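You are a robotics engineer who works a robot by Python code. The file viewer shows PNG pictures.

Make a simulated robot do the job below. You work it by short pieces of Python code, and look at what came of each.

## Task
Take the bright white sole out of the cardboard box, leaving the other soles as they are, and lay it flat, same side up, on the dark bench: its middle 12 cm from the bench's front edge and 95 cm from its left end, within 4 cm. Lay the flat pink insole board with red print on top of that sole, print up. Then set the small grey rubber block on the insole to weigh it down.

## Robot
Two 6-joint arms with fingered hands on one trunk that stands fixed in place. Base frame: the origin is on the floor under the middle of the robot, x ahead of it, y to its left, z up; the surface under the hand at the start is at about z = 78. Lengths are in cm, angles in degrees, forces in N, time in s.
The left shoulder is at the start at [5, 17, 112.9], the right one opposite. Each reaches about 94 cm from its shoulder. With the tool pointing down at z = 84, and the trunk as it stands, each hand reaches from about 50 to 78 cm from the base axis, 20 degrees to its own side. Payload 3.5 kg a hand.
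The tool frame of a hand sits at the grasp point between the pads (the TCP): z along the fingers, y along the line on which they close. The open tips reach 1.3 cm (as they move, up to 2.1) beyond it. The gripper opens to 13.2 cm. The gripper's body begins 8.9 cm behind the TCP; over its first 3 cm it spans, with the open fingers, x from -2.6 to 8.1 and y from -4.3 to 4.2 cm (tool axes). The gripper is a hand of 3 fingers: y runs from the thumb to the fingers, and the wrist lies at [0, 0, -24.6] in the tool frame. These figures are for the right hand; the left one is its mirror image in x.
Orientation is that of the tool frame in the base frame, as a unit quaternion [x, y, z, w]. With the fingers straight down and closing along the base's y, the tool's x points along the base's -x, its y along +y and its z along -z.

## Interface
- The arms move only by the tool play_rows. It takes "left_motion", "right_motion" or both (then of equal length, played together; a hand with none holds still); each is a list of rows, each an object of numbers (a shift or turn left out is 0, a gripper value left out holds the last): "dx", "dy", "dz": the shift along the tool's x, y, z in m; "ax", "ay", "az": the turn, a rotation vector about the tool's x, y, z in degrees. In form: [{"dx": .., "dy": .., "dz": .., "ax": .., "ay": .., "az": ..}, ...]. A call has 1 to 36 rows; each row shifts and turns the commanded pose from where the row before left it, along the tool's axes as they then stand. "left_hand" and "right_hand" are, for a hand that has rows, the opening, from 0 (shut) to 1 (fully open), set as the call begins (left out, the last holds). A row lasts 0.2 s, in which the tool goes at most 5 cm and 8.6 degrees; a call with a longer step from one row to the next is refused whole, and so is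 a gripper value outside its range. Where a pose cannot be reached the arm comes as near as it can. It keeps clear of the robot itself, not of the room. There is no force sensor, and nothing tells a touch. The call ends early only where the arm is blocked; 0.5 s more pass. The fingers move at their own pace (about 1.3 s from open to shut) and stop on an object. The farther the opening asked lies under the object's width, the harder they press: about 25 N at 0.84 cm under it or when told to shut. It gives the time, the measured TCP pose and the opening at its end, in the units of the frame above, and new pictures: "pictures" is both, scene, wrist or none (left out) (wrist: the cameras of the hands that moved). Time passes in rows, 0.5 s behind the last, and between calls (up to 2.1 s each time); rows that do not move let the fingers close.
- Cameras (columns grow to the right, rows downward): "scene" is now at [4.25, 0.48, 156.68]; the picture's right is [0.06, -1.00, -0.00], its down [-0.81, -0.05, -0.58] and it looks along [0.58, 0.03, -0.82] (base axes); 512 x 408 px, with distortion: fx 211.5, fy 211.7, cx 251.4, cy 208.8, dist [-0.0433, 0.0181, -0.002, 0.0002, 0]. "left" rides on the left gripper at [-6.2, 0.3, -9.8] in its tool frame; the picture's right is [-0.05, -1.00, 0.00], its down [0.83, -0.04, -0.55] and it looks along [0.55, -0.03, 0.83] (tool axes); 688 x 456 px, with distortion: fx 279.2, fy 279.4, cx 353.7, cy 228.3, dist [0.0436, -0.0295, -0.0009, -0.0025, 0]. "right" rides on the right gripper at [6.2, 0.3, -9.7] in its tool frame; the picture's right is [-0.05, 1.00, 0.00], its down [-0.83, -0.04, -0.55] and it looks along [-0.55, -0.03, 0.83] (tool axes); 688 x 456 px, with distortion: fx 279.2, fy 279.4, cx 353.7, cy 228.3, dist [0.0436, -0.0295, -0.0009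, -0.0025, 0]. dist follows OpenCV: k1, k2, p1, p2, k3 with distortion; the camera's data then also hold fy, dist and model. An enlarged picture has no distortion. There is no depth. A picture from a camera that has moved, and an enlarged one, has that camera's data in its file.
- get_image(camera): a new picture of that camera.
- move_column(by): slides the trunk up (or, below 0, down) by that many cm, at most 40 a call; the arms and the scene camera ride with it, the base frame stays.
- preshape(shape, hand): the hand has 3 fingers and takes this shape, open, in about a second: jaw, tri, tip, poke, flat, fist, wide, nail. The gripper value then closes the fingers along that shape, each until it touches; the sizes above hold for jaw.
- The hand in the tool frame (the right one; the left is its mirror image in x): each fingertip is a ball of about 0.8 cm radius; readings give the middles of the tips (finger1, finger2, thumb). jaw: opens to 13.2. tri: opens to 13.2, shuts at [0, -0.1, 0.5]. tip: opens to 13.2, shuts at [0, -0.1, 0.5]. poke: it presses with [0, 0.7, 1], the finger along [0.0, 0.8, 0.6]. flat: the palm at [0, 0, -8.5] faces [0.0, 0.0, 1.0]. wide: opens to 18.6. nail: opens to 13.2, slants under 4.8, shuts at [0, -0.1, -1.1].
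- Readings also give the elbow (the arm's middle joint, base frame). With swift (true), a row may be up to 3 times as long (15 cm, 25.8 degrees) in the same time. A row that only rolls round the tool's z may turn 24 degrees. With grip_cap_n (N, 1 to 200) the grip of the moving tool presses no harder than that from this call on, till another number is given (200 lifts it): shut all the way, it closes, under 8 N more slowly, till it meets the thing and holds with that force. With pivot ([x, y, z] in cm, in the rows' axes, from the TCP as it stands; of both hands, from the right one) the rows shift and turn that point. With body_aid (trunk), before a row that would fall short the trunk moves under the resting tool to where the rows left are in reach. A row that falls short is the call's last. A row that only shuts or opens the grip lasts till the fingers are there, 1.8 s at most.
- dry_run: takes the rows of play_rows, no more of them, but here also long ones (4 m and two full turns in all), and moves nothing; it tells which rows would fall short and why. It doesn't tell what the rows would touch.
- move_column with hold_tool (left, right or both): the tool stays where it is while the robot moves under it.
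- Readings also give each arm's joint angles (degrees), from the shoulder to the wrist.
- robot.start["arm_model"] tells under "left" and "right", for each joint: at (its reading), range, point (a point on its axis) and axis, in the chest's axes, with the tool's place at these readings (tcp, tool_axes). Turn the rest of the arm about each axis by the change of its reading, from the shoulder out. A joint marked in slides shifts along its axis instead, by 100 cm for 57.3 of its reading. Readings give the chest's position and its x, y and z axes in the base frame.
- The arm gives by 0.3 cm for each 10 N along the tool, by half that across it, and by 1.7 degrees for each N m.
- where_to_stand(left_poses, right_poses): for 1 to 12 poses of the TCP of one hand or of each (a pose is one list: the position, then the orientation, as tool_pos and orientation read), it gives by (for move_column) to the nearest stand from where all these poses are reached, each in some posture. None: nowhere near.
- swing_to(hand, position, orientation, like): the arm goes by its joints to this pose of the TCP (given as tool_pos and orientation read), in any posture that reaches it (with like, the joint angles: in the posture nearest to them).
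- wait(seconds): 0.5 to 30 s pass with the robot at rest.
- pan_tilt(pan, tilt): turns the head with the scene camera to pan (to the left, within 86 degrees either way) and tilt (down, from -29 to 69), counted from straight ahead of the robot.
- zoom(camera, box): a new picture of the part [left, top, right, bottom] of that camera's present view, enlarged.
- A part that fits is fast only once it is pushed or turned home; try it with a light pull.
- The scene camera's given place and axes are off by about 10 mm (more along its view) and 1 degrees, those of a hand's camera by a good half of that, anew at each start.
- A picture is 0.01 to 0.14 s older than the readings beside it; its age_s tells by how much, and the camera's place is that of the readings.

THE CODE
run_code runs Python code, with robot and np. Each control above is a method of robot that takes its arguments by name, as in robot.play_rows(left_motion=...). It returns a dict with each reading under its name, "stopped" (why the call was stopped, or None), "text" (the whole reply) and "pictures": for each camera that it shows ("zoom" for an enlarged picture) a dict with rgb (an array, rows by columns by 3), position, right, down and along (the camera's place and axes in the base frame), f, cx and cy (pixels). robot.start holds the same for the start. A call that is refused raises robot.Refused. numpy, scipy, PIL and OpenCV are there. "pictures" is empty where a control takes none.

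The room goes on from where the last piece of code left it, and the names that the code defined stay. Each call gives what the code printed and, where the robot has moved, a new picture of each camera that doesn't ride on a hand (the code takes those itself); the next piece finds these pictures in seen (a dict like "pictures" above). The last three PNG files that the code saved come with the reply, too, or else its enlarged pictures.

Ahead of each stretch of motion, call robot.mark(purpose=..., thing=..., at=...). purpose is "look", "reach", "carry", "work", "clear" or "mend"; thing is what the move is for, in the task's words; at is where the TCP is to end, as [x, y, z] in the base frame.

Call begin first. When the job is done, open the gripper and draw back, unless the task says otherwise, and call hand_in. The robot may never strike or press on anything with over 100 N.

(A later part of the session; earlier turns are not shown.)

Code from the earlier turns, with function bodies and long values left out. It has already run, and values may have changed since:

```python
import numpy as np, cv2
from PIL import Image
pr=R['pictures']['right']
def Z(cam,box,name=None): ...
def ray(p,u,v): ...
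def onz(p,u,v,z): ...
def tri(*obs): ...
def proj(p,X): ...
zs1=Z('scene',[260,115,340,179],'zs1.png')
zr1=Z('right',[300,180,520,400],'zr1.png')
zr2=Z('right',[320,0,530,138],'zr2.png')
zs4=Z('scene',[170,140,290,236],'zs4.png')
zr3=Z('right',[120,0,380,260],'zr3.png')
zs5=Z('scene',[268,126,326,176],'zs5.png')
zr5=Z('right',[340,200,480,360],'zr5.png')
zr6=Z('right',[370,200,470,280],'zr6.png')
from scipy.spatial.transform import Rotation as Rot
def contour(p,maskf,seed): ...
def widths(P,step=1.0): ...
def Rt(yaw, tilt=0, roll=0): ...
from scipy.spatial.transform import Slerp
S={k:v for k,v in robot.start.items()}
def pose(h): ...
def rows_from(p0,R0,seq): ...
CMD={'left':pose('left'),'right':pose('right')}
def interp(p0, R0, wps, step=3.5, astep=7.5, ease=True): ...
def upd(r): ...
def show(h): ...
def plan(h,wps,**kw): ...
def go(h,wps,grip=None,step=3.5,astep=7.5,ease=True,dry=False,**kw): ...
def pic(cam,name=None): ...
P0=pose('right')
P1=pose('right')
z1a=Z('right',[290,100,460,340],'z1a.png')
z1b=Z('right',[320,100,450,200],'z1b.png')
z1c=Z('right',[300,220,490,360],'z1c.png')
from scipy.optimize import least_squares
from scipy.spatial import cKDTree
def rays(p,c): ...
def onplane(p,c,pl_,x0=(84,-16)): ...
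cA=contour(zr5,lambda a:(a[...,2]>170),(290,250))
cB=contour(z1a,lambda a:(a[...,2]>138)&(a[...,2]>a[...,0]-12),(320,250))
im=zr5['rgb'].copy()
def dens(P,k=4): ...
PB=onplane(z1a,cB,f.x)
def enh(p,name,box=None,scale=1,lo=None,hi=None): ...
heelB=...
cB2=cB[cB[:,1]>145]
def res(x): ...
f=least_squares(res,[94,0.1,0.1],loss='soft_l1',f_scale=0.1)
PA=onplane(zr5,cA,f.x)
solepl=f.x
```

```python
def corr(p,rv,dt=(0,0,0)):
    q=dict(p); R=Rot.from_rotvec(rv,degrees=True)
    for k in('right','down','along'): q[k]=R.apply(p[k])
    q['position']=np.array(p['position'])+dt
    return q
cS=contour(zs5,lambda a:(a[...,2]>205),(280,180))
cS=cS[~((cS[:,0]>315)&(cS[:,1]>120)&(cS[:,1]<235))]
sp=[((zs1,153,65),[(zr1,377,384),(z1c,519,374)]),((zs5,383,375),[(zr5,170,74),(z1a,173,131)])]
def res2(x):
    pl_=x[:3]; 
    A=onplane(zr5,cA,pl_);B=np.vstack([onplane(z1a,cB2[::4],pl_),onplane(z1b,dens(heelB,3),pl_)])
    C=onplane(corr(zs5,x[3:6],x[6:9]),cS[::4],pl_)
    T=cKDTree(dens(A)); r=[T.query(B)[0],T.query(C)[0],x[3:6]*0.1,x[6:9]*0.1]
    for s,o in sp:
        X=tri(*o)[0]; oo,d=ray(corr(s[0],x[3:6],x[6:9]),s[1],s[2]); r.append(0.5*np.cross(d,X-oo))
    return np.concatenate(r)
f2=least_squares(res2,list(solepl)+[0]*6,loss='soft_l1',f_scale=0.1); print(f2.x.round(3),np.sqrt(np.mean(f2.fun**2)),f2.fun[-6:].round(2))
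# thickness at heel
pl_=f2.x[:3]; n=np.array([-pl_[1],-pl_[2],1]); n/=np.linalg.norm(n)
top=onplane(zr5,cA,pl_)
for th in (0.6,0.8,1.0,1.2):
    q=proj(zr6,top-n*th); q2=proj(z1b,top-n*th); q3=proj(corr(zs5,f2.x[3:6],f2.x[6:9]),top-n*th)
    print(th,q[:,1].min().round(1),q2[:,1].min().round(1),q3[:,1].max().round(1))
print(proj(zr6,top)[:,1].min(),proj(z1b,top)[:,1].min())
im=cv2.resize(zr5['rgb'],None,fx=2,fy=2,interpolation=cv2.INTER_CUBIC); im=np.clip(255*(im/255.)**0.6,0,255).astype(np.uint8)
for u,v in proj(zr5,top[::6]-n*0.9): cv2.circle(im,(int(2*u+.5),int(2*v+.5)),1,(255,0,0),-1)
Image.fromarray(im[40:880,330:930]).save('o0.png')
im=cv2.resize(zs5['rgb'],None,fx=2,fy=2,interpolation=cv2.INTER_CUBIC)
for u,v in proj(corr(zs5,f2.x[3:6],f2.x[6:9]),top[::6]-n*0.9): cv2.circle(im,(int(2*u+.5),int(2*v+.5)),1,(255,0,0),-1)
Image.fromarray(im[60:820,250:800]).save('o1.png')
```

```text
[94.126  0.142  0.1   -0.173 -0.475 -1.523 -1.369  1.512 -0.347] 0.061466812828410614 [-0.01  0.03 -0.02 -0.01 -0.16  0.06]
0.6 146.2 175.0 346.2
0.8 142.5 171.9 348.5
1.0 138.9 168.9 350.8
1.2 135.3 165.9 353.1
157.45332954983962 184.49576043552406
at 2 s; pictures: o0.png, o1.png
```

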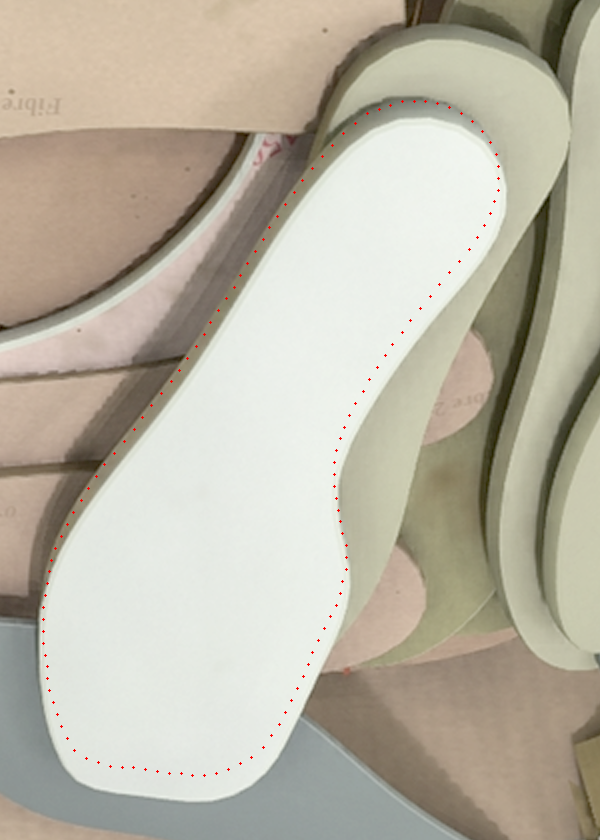

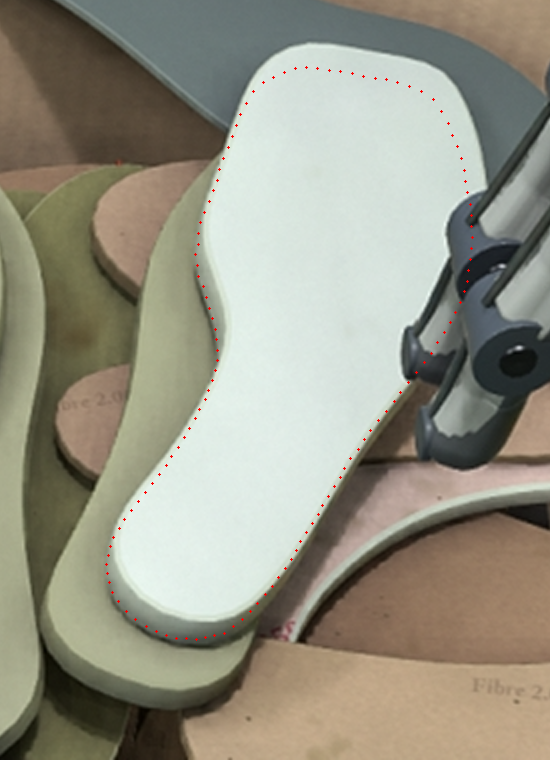

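```python
def tipsW(h):
    p,R=pose(h); return p+R.apply(np.array(S[h+'_fingertips']))
def circ(p,X,r,n=40):
    d=X-np.array(p['position']); D=np.linalg.norm(d); d/=D
    a=np.cross(d,[0,0,1.]);a/=np.linalg.norm(a);b=np.cross(d,a)
    t=np.linspace(0,2*np.pi,n,endpoint=False); rr=r*np.sqrt(1-(r/D)**2)
    return proj(p,X-d*r*r/D+rr*(np.cos(t)[:,None]*a+np.sin(t)[:,None]*b))
def ov(p,pts,name,g=0.6,col=(255,0,0)):
    im=np.clip(255*(p['rgb']/255.)**g,0,255).astype(np.uint8).copy()
    for u,v in pts: 
        if abs(u)<5000 and abs(v)<5000: cv2.circle(im,(int(u+.5),int(v+.5)),1,col,-1)
    Image.fromarray(im).save(name)
T1=tipsW('right')
zf1=Z('right',[440,135,600,270]); zt1=Z('right',[140,175,260,275])
ov(zf1,np.vstack([circ(zf1,X,0.8) for X in T1[:2]]),'f1.png'); ov(zt1,circ(zt1,T1[2],0.8),'t1.png')
T0=P0[0]+P0[1].apply(np.array(robot.start['right_fingertips']))
ov(pr,np.vstack([circ(pr,X,0.8,20) for X in T0]),'f0.png')
```

```text
at 2 s; pictures: f1.png, t1.png, f0.png
```

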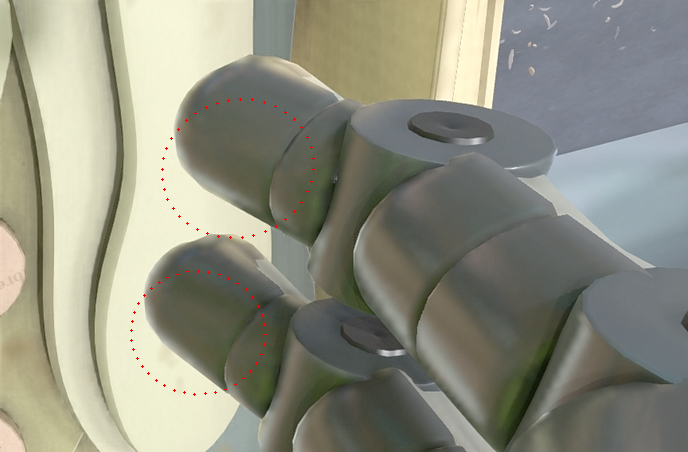

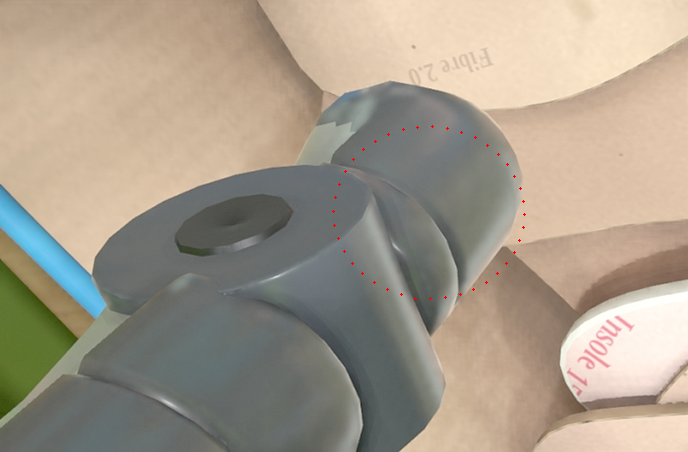

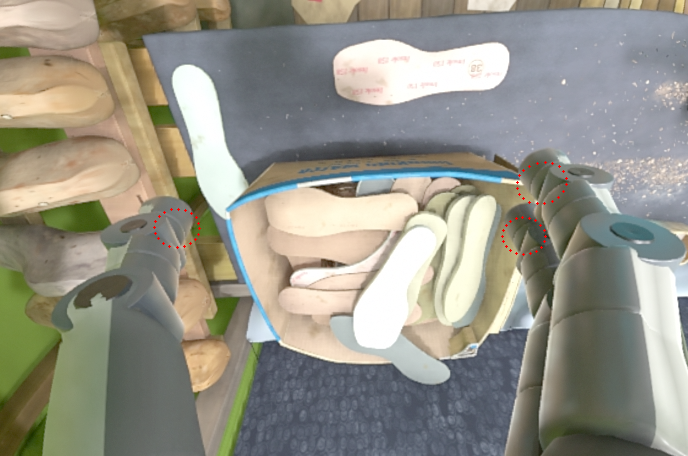

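```python
def Rn(n,yaw,tilt=0,roll=0):
    # tool z = -n, fingers close across heading yaw; extra tilt about closing axis
    n=np.array(n)/np.linalg.norm(n); u=np.array([np.cos(np.radians(yaw)),np.sin(np.radians(yaw)),0]); u[2]=-(u@n)/n[2]; u/=np.linalg.norm(u)
    z=-n;x=-u;y=np.cross(z,x)
    return Rot.from_matrix(np.stack([x,y,z],1))*Rot.from_euler('y',-tilt,degrees=True)*Rot.from_euler('x',roll,degrees=True)
nS=np.array([-0.143,-0.10,1]); nS/=np.linalg.norm(nS)
for G in ([79.4,-17.1,93.6],[78.8,-16.8,93.55]):
  for t in (0,1,2,3,4,5,6):
    Rg=Rn(nS,-25,t); Gp=np.array(G); H=Gp-4*Rg.apply([0,0,1])
    rows,_=plan('right',[(H,Rg),(Gp,Rg)])
    d=robot.dry_run(right_motion=rows); print(G,t,Rg.apply([0,0,1]).round(3),d['text'][:260].replace('\n',' | '))
    if 'every row' in d['text']: break
```

```text
[79.4, -17.1, 93.6] 0 [ 0.141  0.099 -0.985] right hand would fall short: row 4, 5 (row 4: joint 3 at its end (1 is at the shoulder); short by 0.9 cm and 1.0 degrees; no clear posture reaches the last pose from here; it does with the tool turned by [11.0, -28.0, -1.0] degrees about the base axes; with bo
[79.4, -17.1, 93.6] 1 [ 0.157  0.091 -0.983] right hand would fall short: row 5 (row 5: joint 3 at its end (1 is at the shoulder); short by 3.3 cm and 1.0 degrees; no clear posture reaches the last pose from here; it does with the tool turned by [10.0, -28.0, -1.0] degrees about the base axes; with body_
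[79.4, -17.1, 93.6] 2 [ 0.172  0.084 -0.981] right hand would fall short: row 5 (row 5: joint 3 at its end (1 is at the shoulder); short by 1.0 cm and 0.0 degrees; no clear posture reaches the last pose from here; it does with the tool turned by [5.0, -14.0, 0.0] degrees about the base axes; with body_ai
[79.4, -17.1, 93.6] 3 [ 0.188  0.076 -0.979] every row is in reach | right fingertips at the last pose, as now bent (base frame): [[80.6, -11.7, 93.9], [82.7, -12.7, 94.2], [77.2, -22.0, 92.5]]
[78.8, -16.8, 93.55] 0 [ 0.141  0.099 -0.985] right hand would fall short: row 5 (row 5: joint 3 at its end (1 is at the shoulder); short by 2.2 cm and 1.0 degrees; no clear posture reaches the last pose from here; it does with the tool turned by [5.0, -14.0, -1.0] degrees about the base axes; with body_a
[78.8, -16.8, 93.55] 1 [ 0.157  0.091 -0.983] every row is in reach | right fingertips at the last pose, as now bent (base frame): [[79.9, -11.4, 93.9], [82.1, -12.4, 94.1], [76.6, -21.7, 92.5]]
at 2 s; pictures: scene
```

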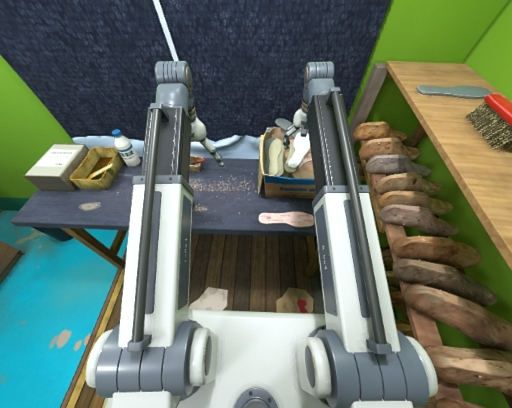

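```python
Rg=Rn(nS,-25,2.5,-1.5); Gp=np.array([79.15,-16.95,93.6]); H=Gp-3.5*Rg.apply([0,0,1])
go('right',[(H,Rg),(Gp+[0.3,0,-0.3],Rg)],dry=True)
r=go('right',[(H,Rg)],grip=0.46,step=3.0)
P2=pose('right'); T2=tipsW('right')
pr2=pic('right','r2.png')
z2a=Z('right',[220,20,520,420],'z2a.png'); z2b=Z('right',[240,110,480,270],'z2b.png')
```

```text
6 every row is in reach
right fingertips at the last pose, as now bent (base frame): [[80.6, -11.5, 93.7], [82.7, -12.6, 94.0], [77.3, -21.9, 92.1]]
right pos [ 78.38 -17.35  97.26] err [-0.1  -0.04  0.24] rot err [ 0.06 -0.05 -0.14] open 6.02 tips [[1.16, 3.82, 0.52], [-1.25, 3.74, 0.48], [-0.03, -3.92, 0.47]] joints [2.5, 97.1, 0.0, 15.6, 6.5, -86.2, -67.4] stopped None chest [0.15, -0.04, 112.78]
at 4 s; pictures: scene, r2.png, z2a.png, z2b.png
```

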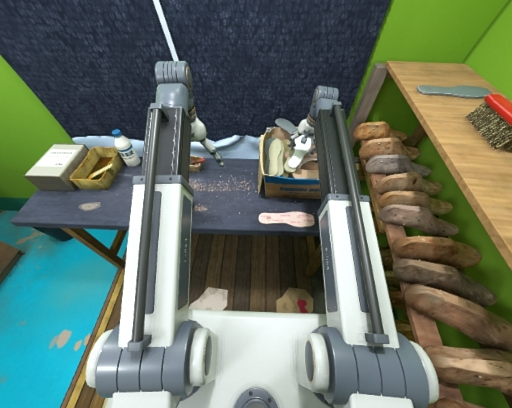

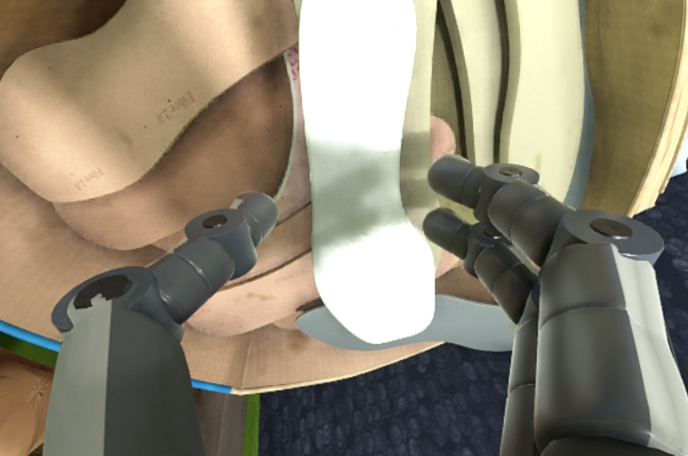

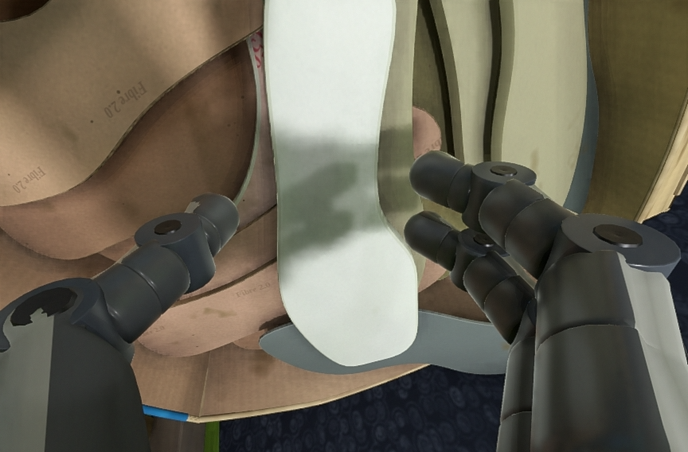

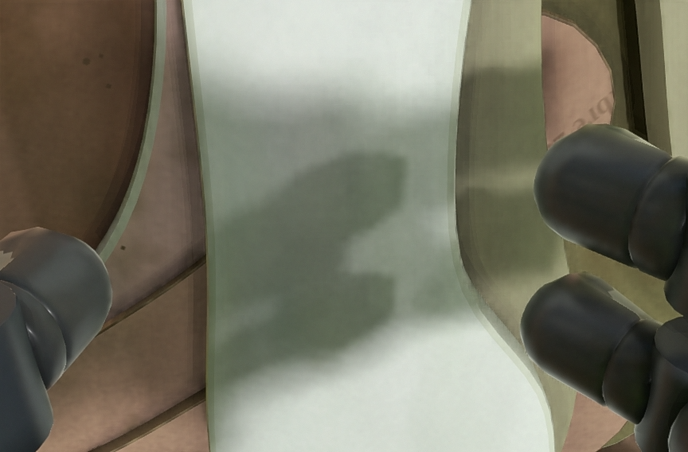

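```python
z2c=Z('right',[280,220,460,360]); z2d=Z('right',[290,0,450,130]); z2e=Z('right',[0,20,300,220]); z2f=Z('right',[180,190,380,340]); z2g=Z('right',[410,130,530,270],'z2g.png'); z2h=Z('right',[200,170,300,250],'z2h.png')
# hand-eye correction: x=(rotvec deg, shift cm) in the tool frame
def hc(p,P,x):
    q=dict(p); Rw=Rot.from_rotvec(P[1].apply(x[:3]),degrees=True)
    for k in('right','down','along'): q[k]=Rw.apply(p[k])
    q['position']=np.array(p['position'])+P[1].apply(x[3:6])
    return q
def edgefit(p,pred,half=7):
    # refine a predicted closed outline to the strongest gradient along its normal
    g=cv2.GaussianBlur(p['rgb'].astype(np.float32),(0,0),0.8)[...,2]
    from scipy.ndimage import map_coordinates
    t=np.roll(pred,-3,0)-np.roll(pred,3,0); t/=np.linalg.norm(t,axis=1)[:,None]+1e-9; nn=np.stack([t[:,1],-t[:,0]],1)
    out=[];s=np.arange(-half,half+.01,0.25)
    for q,m in zip(pred,nn):
        if not(half+2<q[0]<g.shape[1]-half-2 and half+2<q[1]<g.shape[0]-half-2): continue
        v=map_coordinates(g,[q[1]+s*m[1],q[0]+s*m[0]],order=1); d=np.abs(np.gradient(v)); i=d.argmax()
        if d[i]>1.5 and 1<i<len(s)-2: out.append(q+s[i]*m)
    return np.array(out)
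top=onplane(zr5,cA,f2.x[:3])
ov(z2a,proj(z2a,top[::5]),'o2.png',g=1)
```

```text
at 4 s; pictures: z2g.png, z2h.png, o2.png
```

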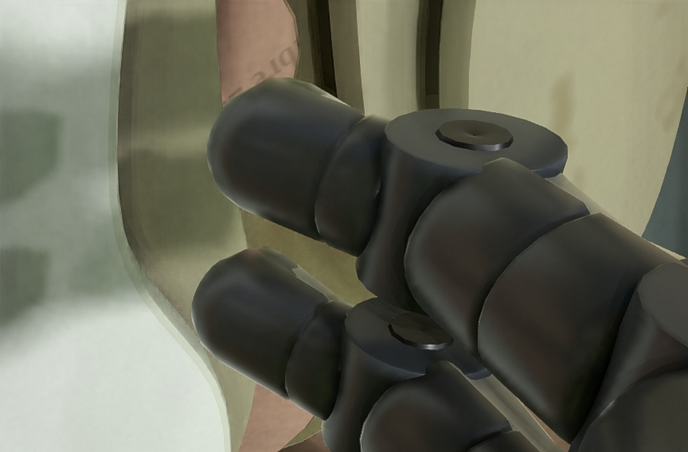

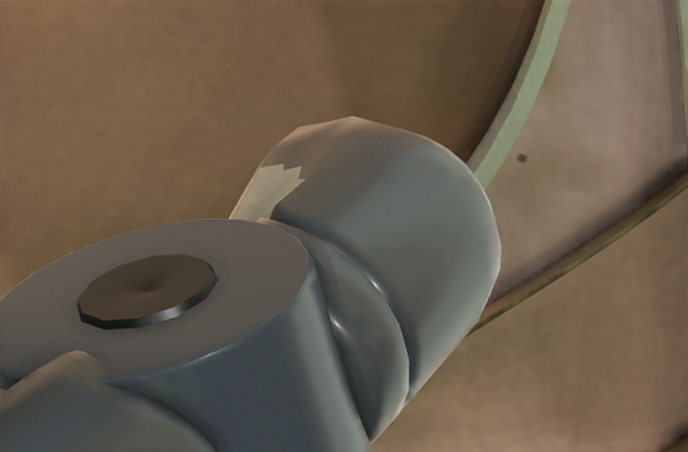

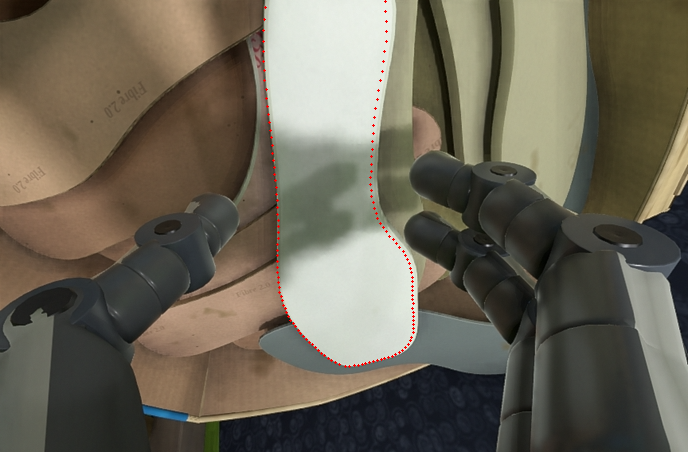

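```python
cA2=edgefit(zr5,cA[::4],3); cB3=edgefit(z1a,cB2[::4],3)
cC=edgefit(z2a,proj(z2a,top[::3]),11); cC=cC[(cC[:,1]<128)|(cC[:,1]>262)]
cC2=np.array([(191,60),(200,130),(205,200),(207,260),(208,330),(469,20),(461,80),(456,140),(455,200),(460,250),(478,290),(520,350)],float)
ov(z2a,cC,'o2.png',g=1)
balls=[(zf1,P1,T1[0],(249,129)),(zf1,P1,T1[1],(212,298)),(zt1,P1,T1[2],(428,170)),(z2g,P2,T2[0],(281,150)),(z2g,P2,T2[1],(256,314)),(z2h,P2,T2[2],(366,250))]
PT=[[(zr6,P0,279,15),(z1b,P1,187.5,43)],[(zr6,P0,254,70),(z1b,P1,182,124)],[(zr1,P0,377,384),(z1c,P1,519,374)],[(zr6,P0,117,208),(z1b,P1,119,346),(z2b,P2,111,58)]]
def triraw(obs,x):
    A=np.zeros((3,3));b=np.zeros(3);rs=[]
    for p,P,u,v in obs:
        o,d=ray(hc(p,P,x),u,v);M=np.eye(3)-np.outer(d,d);A+=M;b+=M@o;rs.append((o,M))
    X=np.linalg.solve(A,b); return X,np.concatenate([M@(X-o) for o,M in rs])
def res3(x,wb=1):
    pl_=x[:3];h=x[3:9]
    A=onplane(hc(zr5,P0,h),cA2,pl_)
    B=np.vstack([onplane(hc(z1a,P1,h),cB3,pl_),onplane(hc(z1b,P1,h),dens(heelB,2),pl_),onplane(hc(z2a,P2,h),cC,pl_),onplane(hc(z2b,P2,h),np.repeat(cC2,3,0),pl_)])
    r=[cKDTree(dens(np.vstack([A,A[:1]]),12)).query(B)[0]*0.4,h[:3]*0.1/0.5,h[3:]*0.1/0.5]
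    for o in PT: r.append(triraw(o,h)[1])
    for p,P,X,(u,v) in balls:
        o,d=ray(hc(p,P,h),u,v); r.append(wb*np.cross(d,X-o))
    return np.concatenate(r)
for wb in (1,0.01):
    f3=least_squares(res3,list(f2.x[:3])+[0]*6,loss='soft_l1',f_scale=0.08,args=(wb,)); print(f3.x.round(3),np.sqrt(np.mean(f3.fun**2)),f3.fun[-18:].round(2))
    A=onplane(hc(zr5,P0,f3.x[3:]),cA2,f3.x[:3]); At=P2[1].inv().apply(A-P2[0])
    for s in (-3,-2,-1.2,0,1.2,2,3):
        i=abs(At[:,0]-s)<0.2; a=At[i]; print(s,a[a[:,1]<0].mean(0).round(2),a[a[:,1]>0].mean(0).round(2))
    if wb==1: HE=f3.x[3:].copy(); soleTop=A; solepl=f3.x[:3]
```

```text
[ 9.4333e+01  1.1200e-01  6.7000e-02 -7.1600e-01 -2.1400e-01  4.0500e-01
 -3.8600e-01 -1.4800e-01  1.1000e-02] 0.050557803158579266 [-0.03  0.   -0.02 -0.05  0.   -0.05 -0.09 -0.06  0.    0.04  0.06  0.05
 -0.01  0.03 -0.01  0.18 -0.06  0.13]
-3 [-3.05 -2.51  3.63] [-2.98  2.93  4.01]
-2 [-1.99 -2.35  3.58] [-2.01  2.53  3.92]
-1.2 [-1.15 -2.24  3.54] [-1.23  2.39  3.87]
0 [-0.04 -2.16  3.48] [-0.02  2.31  3.79]
1.2 [ 1.15 -2.09  3.42] [1.19 2.33 3.72]
2 [ 2.06 -2.05  3.37] [2.01 2.38 3.68]
3 [ 3.07 -2.01  3.31] [3.07 2.48 3.62]
[ 9.4707e+01  1.1100e-01  5.7000e-02 -4.8900e-01 -2.6900e-01  1.7000e-02
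  1.1100e-01  4.9000e-02 -5.1300e-01] 0.047036660744087286 [-0. -0. -0. -0. -0. -0. -0. -0.  0. -0.  0. -0. -0.  0. -0.  0. -0.  0.]
-3 [-2.98 -2.35  3.22] [-3.06  3.43  3.68]
-2 [-2.1  -2.21  3.18] [-2.01  2.86  3.58]
-1.2 [-1.18 -2.11  3.14] [-1.23  2.67  3.52]
0 [-0.07 -2.01  3.09] [-0.03  2.54  3.45]
1.2 [ 1.14 -1.93  3.03] [1.21 2.53 3.38]
2 [ 1.93 -1.91  2.98] [2.01 2.54 3.33]
3 [ 2.97 -1.89  2.93] [2.96 2.61 3.29]
at 4 s; pictures: o2.png
```

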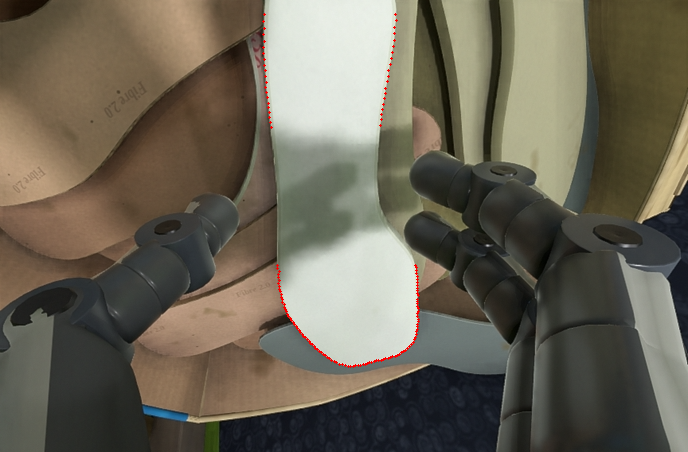

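```python
cp,cR=CMD['right']
Rg2=cR*Rot.from_euler('x',1.0,degrees=True)
G=cp+cR.apply([0.1,0.12,3.5])
r=go('right',[(G,Rg2)],step=1.2)
P3=pose('right'); T3=tipsW('right')
z3a=Z('right',[230,90,490,290],'z3a.png'); z3b=Z('right',[390,130,510,270],'z3b.png')
z3s=Z('scene',[275,130,325,175],'z3s.png')
```

```text
right pos [ 79.06 -16.73  93.82] err [-0.05  0.07  0.21] rot err [ 0.03  0.07 -0.07] open 6.02 tips [[1.16, 3.82, 0.52], [-1.25, 3.74, 0.48], [-0.03, -3.92, 0.47]] joints [1.7, 94.3, 0.0, 15.8, 5.4, -83.8, -67.0] stopped None chest [0.13, -0.04, 112.78]
at 6 s; pictures: scene, z3a.png, z3b.png, z3s.png
```

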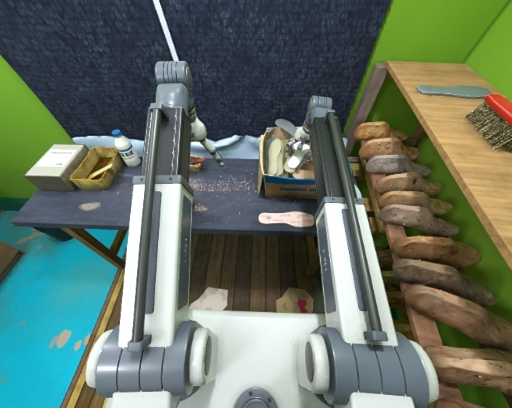

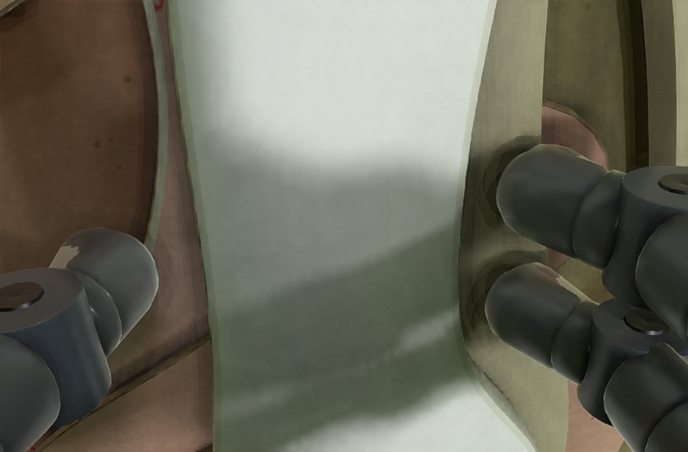

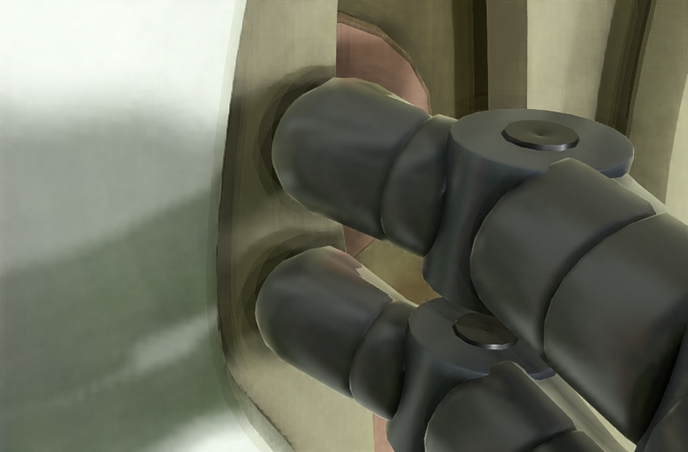

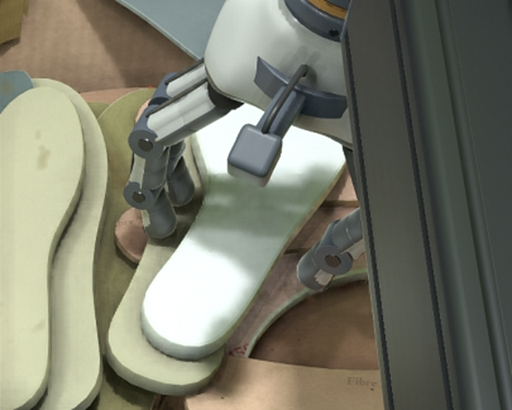

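```python
cD=np.array([(171,10),(181,100),(193,170),(202,240),(209,320),(214,420),(494,15),(478,100),(467,170),(460,240),(459,310),(466,360),(500,410)],float)
balls+= [(z3b,P3,T3[0],(346,149)),(z3b,P3,T3[1],(320,312))]
def res4(x,wb=1):
    pl_=x[:3];h=x[3:9]
    A=onplane(hc(zr5,P0,h),cA2,pl_)
    B=onplane(hc(z3a,P3,h),np.repeat(cD,4,0),pl_)
    return np.concatenate([cKDTree(dens(np.vstack([A,A[:1]]),12)).query(B)[0]*0.5,res3(x,wb)])
f4=least_squares(res4,f3.x,loss='soft_l1',f_scale=0.08); print(f4.x.round(3),f4.fun[:52:4].round(2))
A=onplane(hc(zr5,P0,f4.x[3:]),cA2,f4.x[:3]); At=P3[1].inv().apply(A-P3[0])
for s in (-2,-1.2,0,1.2,2):
    i=abs(At[:,0]-s)<0.2; a=At[i]; print(s,a[a[:,1]<0].mean(0).round(2),a[a[:,1]>0].mean(0).round(2))
q=hc(z3a,P3,f4.x[3:]); pl_=f4.x[:3]; n=np.array([-pl_[1],-pl_[2],1]); n/=np.linalg.norm(n)
ov(z3a,np.vstack([proj(q,A)]+[circ(q,X,0.8) for X in T3]),'o3.png',g=0.8)
# scene check
cS3=contour(z3s,lambda a:(a[...,2]>215),(190,310)); cS3=cS3[cS3[:,1]>280]
def rs(x): 
    return np.concatenate([cKDTree(dens(np.vstack([A,A[:1]]),12)).query(onplane(corr(zs5,x[:3],x[3:]),cS[::4],pl_))[0],0.05*x])
g=least_squares(rs,f2.x[3:]); print(g.x.round(2)); q=corr(z3s,g.x[:3],g.x[3:])
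ov(z3s,np.vstack([proj(q,A)]+[circ(q,X,0.8,16) for X in T3]),'o4.png',g=0.8)
```

```text
[ 9.4366e+01  1.1700e-01  6.9000e-02 -7.7800e-01 -1.8500e-01  4.1300e-01
 -4.0300e-01 -1.3200e-01 -1.1000e-02] [0.01 0.02 0.04 0.02 0.01 0.01 0.04 0.03 0.01 0.   0.03 0.04 0.08]
-2 [-1.94 -2.52  0.06] [-1.97  2.31  0.29]
-1.2 [-1.24 -2.42  0.03] [-1.19  2.2   0.25]
0 [-0.   -2.33 -0.03] [0.02 2.12 0.18]
1.2 [ 1.19 -2.26 -0.09] [1.24 2.14 0.12]
2 [ 1.96 -2.23 -0.13] [2.05 2.21 0.08]
[ 0.47  0.76 -1.51 -1.11  1.1   3.14]
at 6 s; pictures: o3.png, o4.png
```

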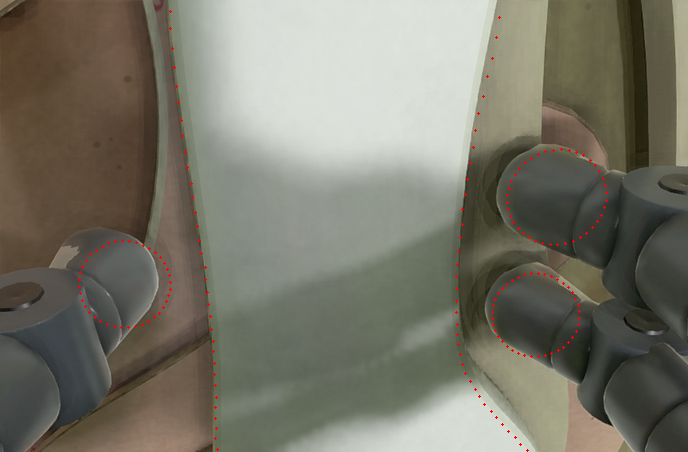

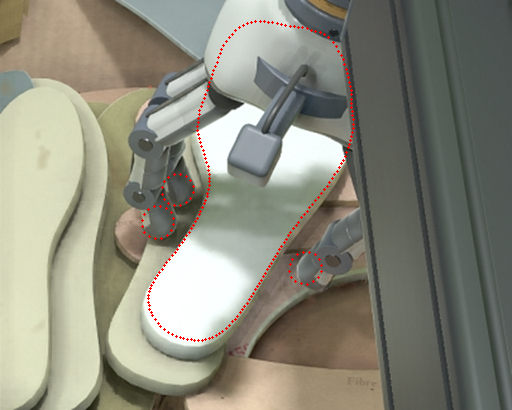

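```python
zs5b=Z('scene',[268,126,326,176])
a=zs5['rgb'];b=zs5b['rgb']
print({k:v for k,v in zs5.items() if k!='rgb'});print({k:v for k,v in zs5b.items() if k!='rgb'})
im=np.stack([a[...,1],b[...,1],b[...,1]],2); Image.fromarray(cv2.resize(im,None,fx=1.6,fy=1.6)).save('d.png')
```

```text
{'position': array([  4.25,   0.48, 156.68]), 'right': array([ 5.970e-02, -9.982e-01, -1.000e-04]), 'down': array([-0.8145, -0.0487, -0.5782]), 'along': array([ 0.5771,  0.0346, -0.8159]), 'f': 1711.3, 'cx': -115.9, 'cy': 674.6, 'age_s': 0.095}
{'position': array([  4.27,   0.49, 156.68]), 'right': array([ 0.0599, -0.9982,  0.    ]), 'down': array([-0.8145, -0.0489, -0.5781]), 'along': array([ 0.5771,  0.0347, -0.816 ]), 'f': 1711.3, 'cx': -115.9, 'cy': 674.6, 'age_s': 0.097}
at 6 s; pictures: d.png
```

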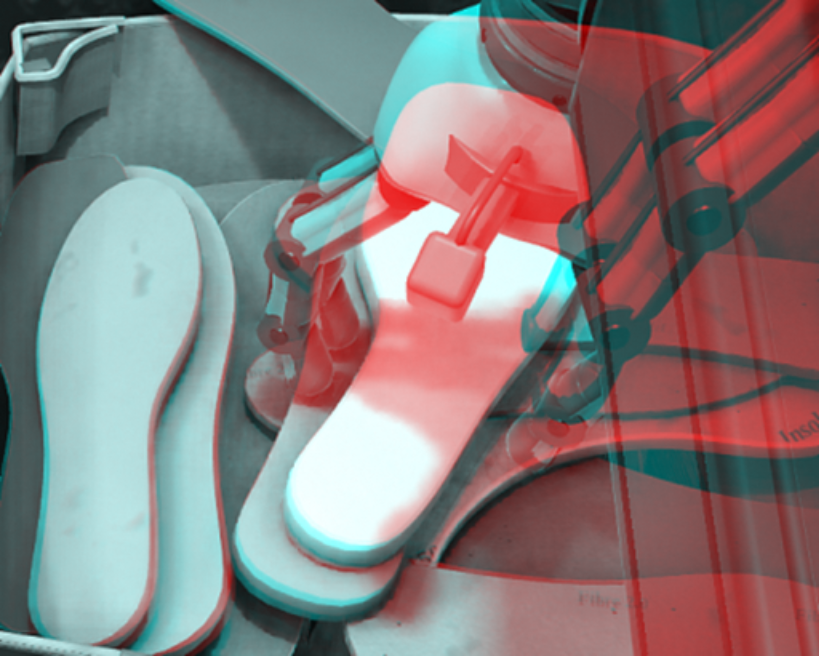

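```python
def grip(h,val,cap=None,n=1):
    a={h+'_motion':[dict(dx=0.0)]*n,h+'_hand':val}
    if cap is not None: a['grip_cap_n']=cap
    r=robot.play_rows(**a); upd(r); show(h); return r
r=grip('right',0.0,cap=18)
P4=pose('right')
z4a=Z('right',[230,90,490,290],'z4a.png'); z4s=Z('scene',[268,126,326,176],'z4s.png')
```

```text
right pos [ 79.05 -16.72  93.84] err [-0.06  0.08  0.23] rot err [ 0.03  0.07 -0.07] open 4.56 tips [[1.23, 2.83, 0.46], [-1.23, 3.18, 0.49], [-0.01, -3.31, 0.47]] joints [1.7, 94.3, 0.0, 15.8, 5.5, -83.9, -66.9] stopped None chest [0.14, -0.03, 112.78]
at 7 s; pictures: scene, z4a.png, z4s.png
```

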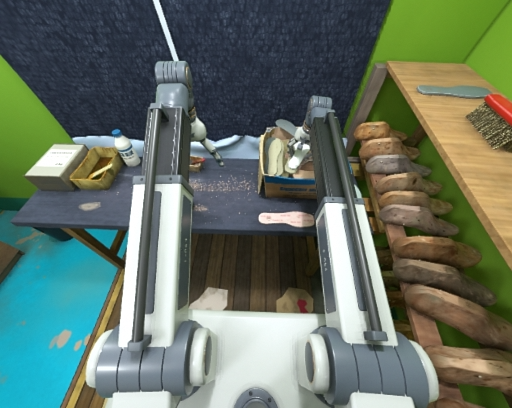

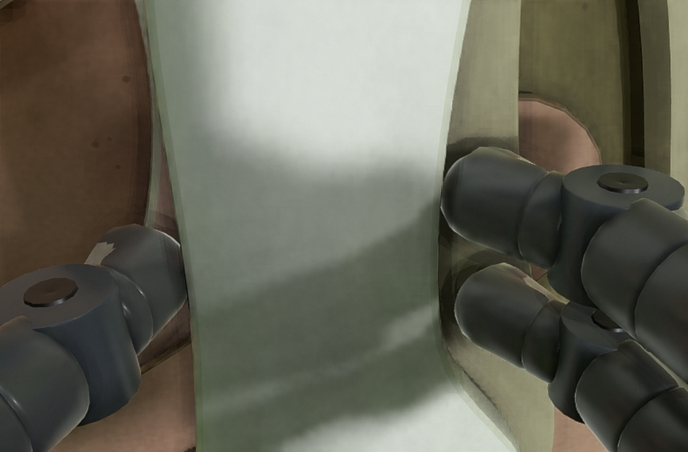

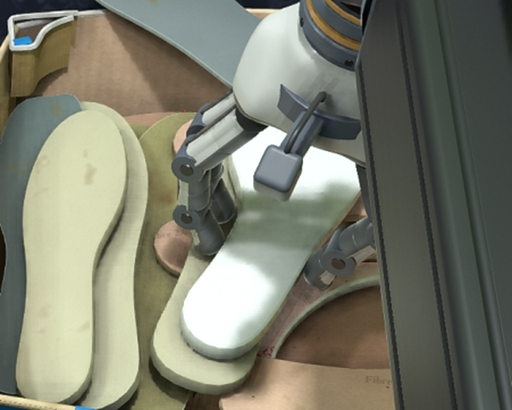

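```python
print(r['text'])
z4b=Z('right',[230,90,490,290],'z4b.png'); z4c=Z('right',[370,130,490,270],'z4c.png');z4d=Z('right',[220,160,340,260],'z4d.png')
```

```text
clock: 7.0
left_tool_pos: [55.43, 20.01, 109.51]
left_orientation: [-0.001, 1.0, -0.001, -0.002]
left_opening: 13.22
left_shape: jaw
left_fingertips: [[-1.2, 7.37, 0.56], [1.18, 7.3, 0.49], [0.04, -7.49, 0.32]]
left_joint angles: [3.4, 113.0, 0.0, 7.3, 0.0, -113.1, 86.5]
left_elbow: [46.02, 19.47, 130.38]
right_tool_pos: [79.05, -16.72, 93.84]
right_orientation: [0.214, 0.971, 0.063, 0.08]
right_opening: 4.56
right_shape: jaw
right_fingertips: [[1.23, 2.83, 0.46], [-1.23, 3.18, 0.49], [-0.01, -3.31, 0.47]]
right_joint angles: [1.7, 94.3, 0.0, 15.8, 5.5, -83.9, -66.9]
right_elbow: [64.61, -18.51, 117.43]
right joints allow a turn about the tool's z of: [240.0, -100.0]
trunk travel left (down, up): [-61.4, 9.6]
chest position: [0.14, -0.03, 112.78]
chest axes: [[1.0, 0.0, -0.0011], [0.0, 1.0, -0.0001], [0.0011, 0.0001, 1.0]]
head pan, tilt: [3.4, 54.6]
at 7 s; pictures: z4b.png, z4c.png, z4d.png
```

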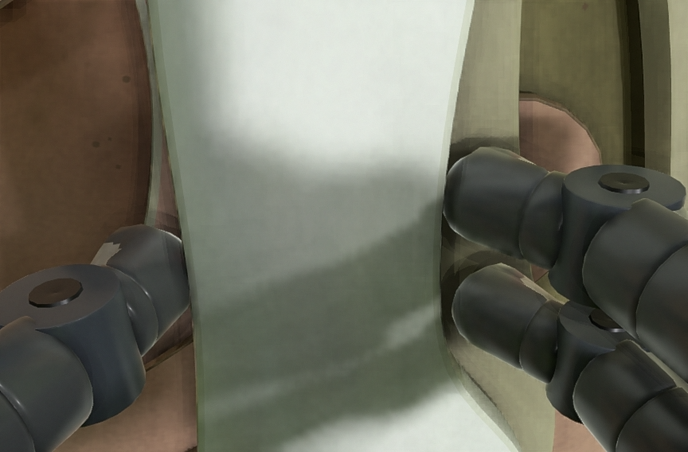

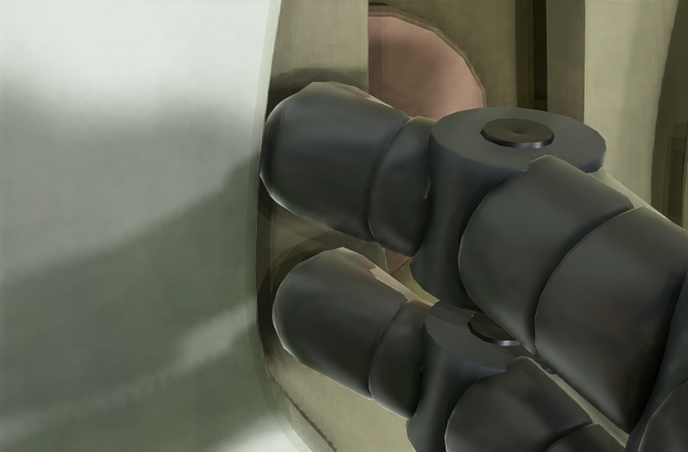

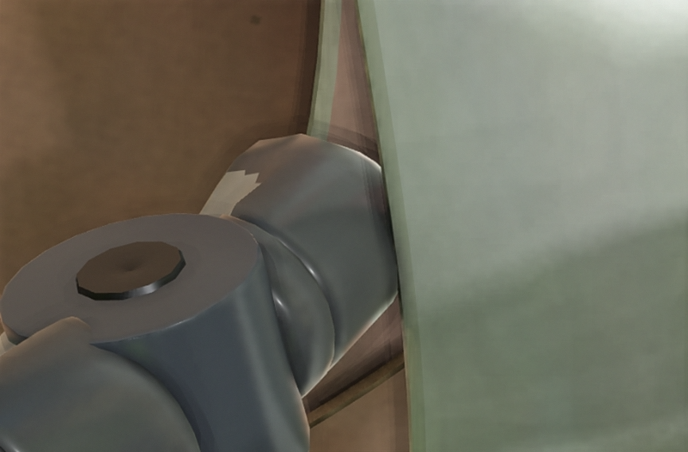

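```python
robot.mark(purpose='carry',thing='bright white sole',at=[59,19,79.3])
cp,cR=CMD['right']
w1=cp+np.array([-0.45,-0.15,2.2]); w2=cp+np.array([-2.2,0.3,7.5])
rows1=rows_from(cp,cR,[(cp+(w1-cp)*t,cR) for t in (0.2,0.55,1)]+[(w1+(w2-w1)*t,cR) for t in (0.33,0.72,1)])
print(robot.dry_run(right_motion=rows1)['text'])
r=robot.play_rows(right_motion=rows1); upd(r); CMD['right']=(w2,cR); show('right')
P5=pose('right')
pr5=pic('right','r5.png'); z5a=Z('right',[230,90,490,290],'z5a.png'); z5s=Z('scene',[255,105,345,185],'z5s.png')
```

```text
every row is in reach
right fingertips at the last pose, as now bent (base frame): [[77.1, -13.4, 101.0], [79.3, -14.2, 101.4], [75.7, -19.3, 100.4]]
right pos [ 76.99 -16.54 101.27] err [ 0.08 -0.04  0.16] rot err [ 0.03  0.07 -0.07] open 4.37 tips [[1.23, 2.83, 0.46], [-1.28, 3.09, 0.38], [0.05, -2.94, 0.35]] joints [1.4, 100.7, 0.0, 15.2, 5.3, -90.2, -66.1] stopped None chest [0.15, -0.04, 112.78]
at 9 s; pictures: scene, r5.png, z5a.png, z5s.png
```

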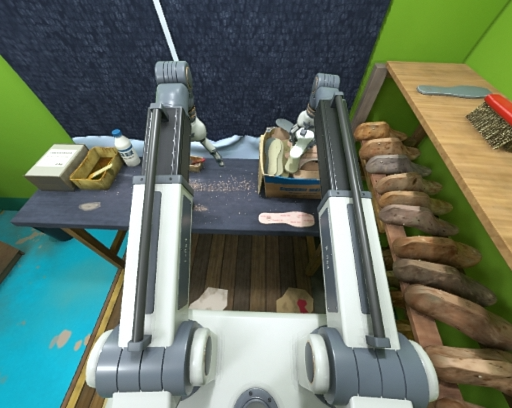

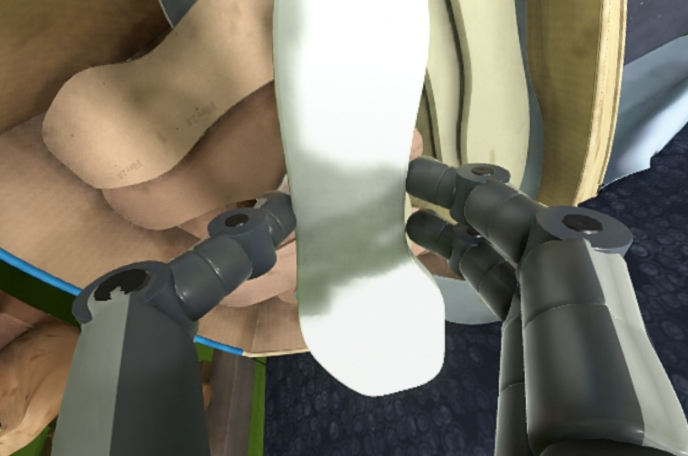

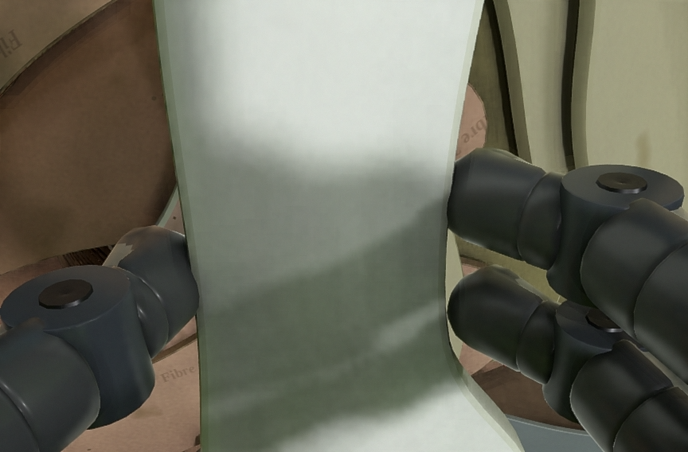

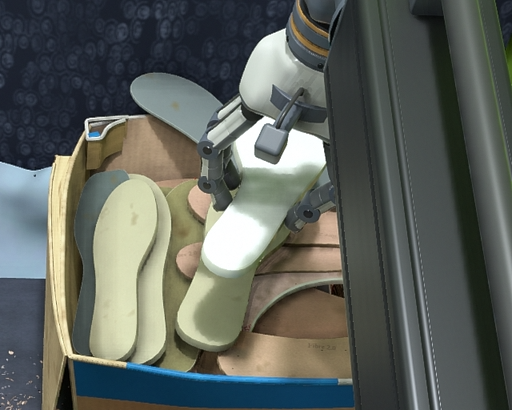

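```python
HE=f4.x[3:].copy(); pl_=f4.x[:3]
Aw=onplane(hc(zr5,P0,HE),cA,pl_); n=np.array([-pl_[1],-pl_[2],1]); n/=np.linalg.norm(n)
# sole's own frame: origin at top centroid, x toward toe
ex=np.array([np.cos(np.radians(-19.4)),np.sin(np.radians(-19.4)),0]); ex[2]=-(ex@n)/n[2]; ex/=np.linalg.norm(ex); ey=np.cross(n,ex)
M=np.stack([ex,ey,n],1); loc=(Aw-Aw.mean(0))@M
m=cv2.moments(loc[:,:2].astype(np.float32)); c=np.array([m['m10']/m['m00'],m['m01']/m['m00'],0]); SO=loc-c; Sc=Aw.mean(0)+M@c; SR=Rot.from_matrix(M)
print('extent',SO.min(0).round(2),SO.max(0).round(2))
t0=P3[1].inv().apply(Sc-P3[0]); r0=(P3[1].inv()*SR)
z5b=Z('right',[250,0,470,410])
q=hc(z5b,P5,HE)
def W(x,P): return P[0]+P[1].apply(t0+x[:3]+(Rot.from_rotvec(x[3:],degrees=True)*r0).apply(SO))
e=edgefit(z5b,proj(q,W(np.zeros(6),P5)[::3]),14)
e=e[(e[:,1]<150)|(e[:,1]>320)]
e2=np.array([(157,20),(170,120),(186,200),(196,290),(201,400),(480,20),(463,110),(451,180),(446,260),(448,330),(470,385)],float); q2=hc(z5a,P5,HE)
def rr(x):
    X=W(x,P5); return np.concatenate([cKDTree(dens(proj(q,X),3)).query(e)[0],0.7*np.repeat(cKDTree(dens(proj(q2,X),6)).query(e2)[0],3),x[:3]*1,x[3:]*0.2])
g=least_squares(rr,np.zeros(6),loss='soft_l1',f_scale=0.7); print(g.x.round(2),np.median(g.fun))
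tS=t0+g.x[:3]; rS=Rot.from_rotvec(g.x[3:],degrees=True)*r0
print('centre in tool',tS.round(2),'normal in tool',rS.apply([0,0,1]).round(3),'toe dir',rS.apply([1,0,0]).round(3))
print('tips above sole top',[(rS.inv().apply(np.array(t)-tS)).round(2) for t in S['right_fingertips']])
ov(z5b,proj(q,W(g.x,P5)[::6]),'o5.png',g=1)
# bench and box with corrected right camera
for nm,(p,u,v) in dict(c=(zr3,161,65),f1=(zr3,688,31),f2=(zr2,688,37),d38=(zr2,509.5,223),dA=(zr2,234,311.5)).items(): print(nm,onz(hc(p,P0,HE),u,v,78).round(2))
print('flap foot',onz(zs4,378,230,78).round(1),onz(zs4,410,244,78).round(1),'flap top',onz(zs4,397,148,90).round(1),onz(zs4,383,0,90).round(1))
```

```text
extent [-12.98  -4.13  -0.  ] [10.5   3.93 -0.  ]
[ 0.33 -0.17 -0.32  2.71 -1.73  0.17] 0.3422752335696597
centre in tool [-4.84  0.58  0.07] normal in tool [-0.023  0.094 -0.995] toe dir [-0.995  0.092  0.031]
tips above sole top [array([-5.82,  2.84, -0.32]), array([-3.3 ,  2.85, -0.16]), array([-5.18, -3.  , -0.72])]
c [ 49.95 -48.21  78.  ]
f1 [50.17 -9.   78.  ]
f2 [50.06  1.38 78.  ]
d38 [56.03 -4.41 78.  ]
dA [ 58.78 -16.08  78.  ]
flap foot [68.9  0.9 78. ] [67.1 -2.7 78. ] flap top [70.  -0.7 90. ] [94.3  1.7 90. ]
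at 9 s; pictures: o5.png
```

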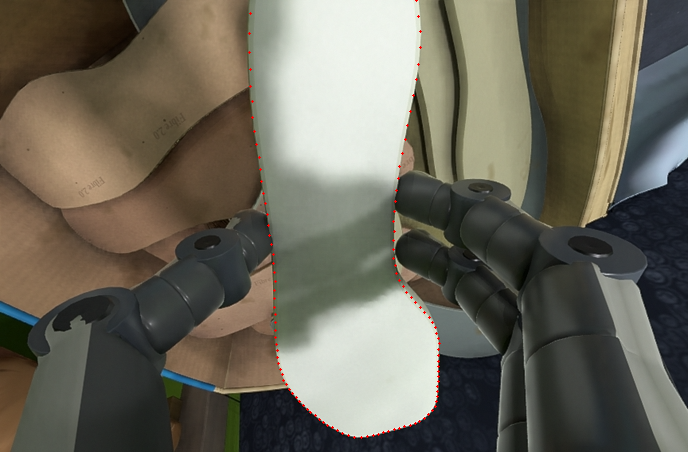

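```python
from scipy.interpolate import PchipInterpolator
def smooth(h,wps,step=3.6,astep=7.0,n=None):
    p0,R0=CMD[h]
    P=np.array([p0]+[np.array(w[0],float) for w in wps]); Rs=[R0]+[w[1] for w in wps]; T=[0]
    for i in range(1,len(P)):
        T.append(T[-1]+max(np.linalg.norm(P[i]-P[i-1])/step,np.degrees((Rs[i-1].inv()*Rs[i]).magnitude())/astep,1e-3))
    T=np.array(T); sl=Slerp(T,Rot.concatenate(Rs)); f=PchipInterpolator(T,P)
    k=n or int(np.ceil(T[-1]))+2
    w=np.ones(k)
    if k>=6: w[:2]=[0.35,0.75]; w[-2:]=[0.65,0.3]
    elif k>=3: w[0]=0.55; w[-1]=0.45
    ts=np.cumsum(w)/w.sum()*T[-1]; ts[-1]=T[-1]
    return [(f(t),sl(t)) for t in ts]
def play(seqs,grips={},dry=False,**kw):
    n=max(len(s) for s in seqs.values()); a={}
    for h,s in seqs.items():
        s=s+[s[-1]]*(n-len(s)); a[h+'_motion']=rows_from(*CMD[h],s)
    d=robot.dry_run(**a)
    if dry or 'every row is in reach' not in d['text']:
        print(n,'rows; max step',{k:(round(max(100*np.linalg.norm([r['dx'],r['dy'],r['dz']]) for r in v),2),round(max(np.linalg.norm([r['ax'],r['ay'],r['az']]) for r in v),2)) for k,v in a.items()},d['text']); return None
    for h,g in grips.items(): a[h+'_hand']=g
    r=robot.play_rows(**a,**kw); upd(r)
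    for h,s in seqs.items(): CMD[h]=s[-1]; show(h)
    if r['stopped']: print(r['text'])
    return r
head=-50; u=np.array([np.cos(np.radians(head)),np.sin(np.radians(head)),0])
Rsole=Rot.from_euler('z',head,degrees=True)*Rot.from_euler('x',-3.0,degrees=True)
Rp=Rsole*rS.inv(); C=np.array([62.05,16.0,79.3])+0.6*u; Gp=C-Rp.apply(tS)
print(Gp,Rp.apply([0,0,1]),'tips z',[(Gp+Rp.apply(t))[2].round(2) for t in S['right_fingertips']])
cp,cR=CMD['right']; sl=Slerp([0,1],Rot.concatenate([cR,Rp]))
sr=smooth('right',[([65,8,100.5],sl(0.7)),(Gp+[0.6,-1.2,15],Rp),(Gp+[0,0,5],Rp)],step=3.4)
sL=smooth('left',[([58.5,38,104],Rt(-45)),([60,43,101],Rt(-90))],astep=7.5)
r=play({'right':sr,'left':sL},{'left':0.56})
if r:
    P6=pose('right'); L6=pose('left'); pr6=pic('right','r6.png'); pl6=pic('left','l6.png')
```

```text
[59.20154454 19.18958838 79.20971017] [ 0.05033854  0.00118402 -0.99873151] tips z [np.float64(78.84), np.float64(79.0), np.float64(78.74)]
right pos [59.22 19.34 84.46] err [0.02 0.15 0.25] rot err [-0.38  0.07  0.13] open 0.02 tips [[1.19, 0.24, 0.31], [-1.21, 0.29, 0.39], [0.0, -0.24, 0.16]] joints [-34.5, 86.6, 0.0, 12.8, -1.8, -84.4, -0.2] stopped None chest [0.1, 0.11, 112.75]
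left pos [ 59.95  43.19 101.25] err [-0.05  0.19  0.25] rot err [-0.08 -0.41 -0.16] open 7.29 tips [[-1.11, 4.48, 0.53], [1.16, 4.44, 0.56], [0.0, -4.59, 0.4]] joints [25.5, 102.2, 0.0, 11.5, 0.3, -101.8, -25.6] stopped None chest [0.1, 0.11, 112.75]
at 14 s; pictures: scene, r6.png, l6.png
```

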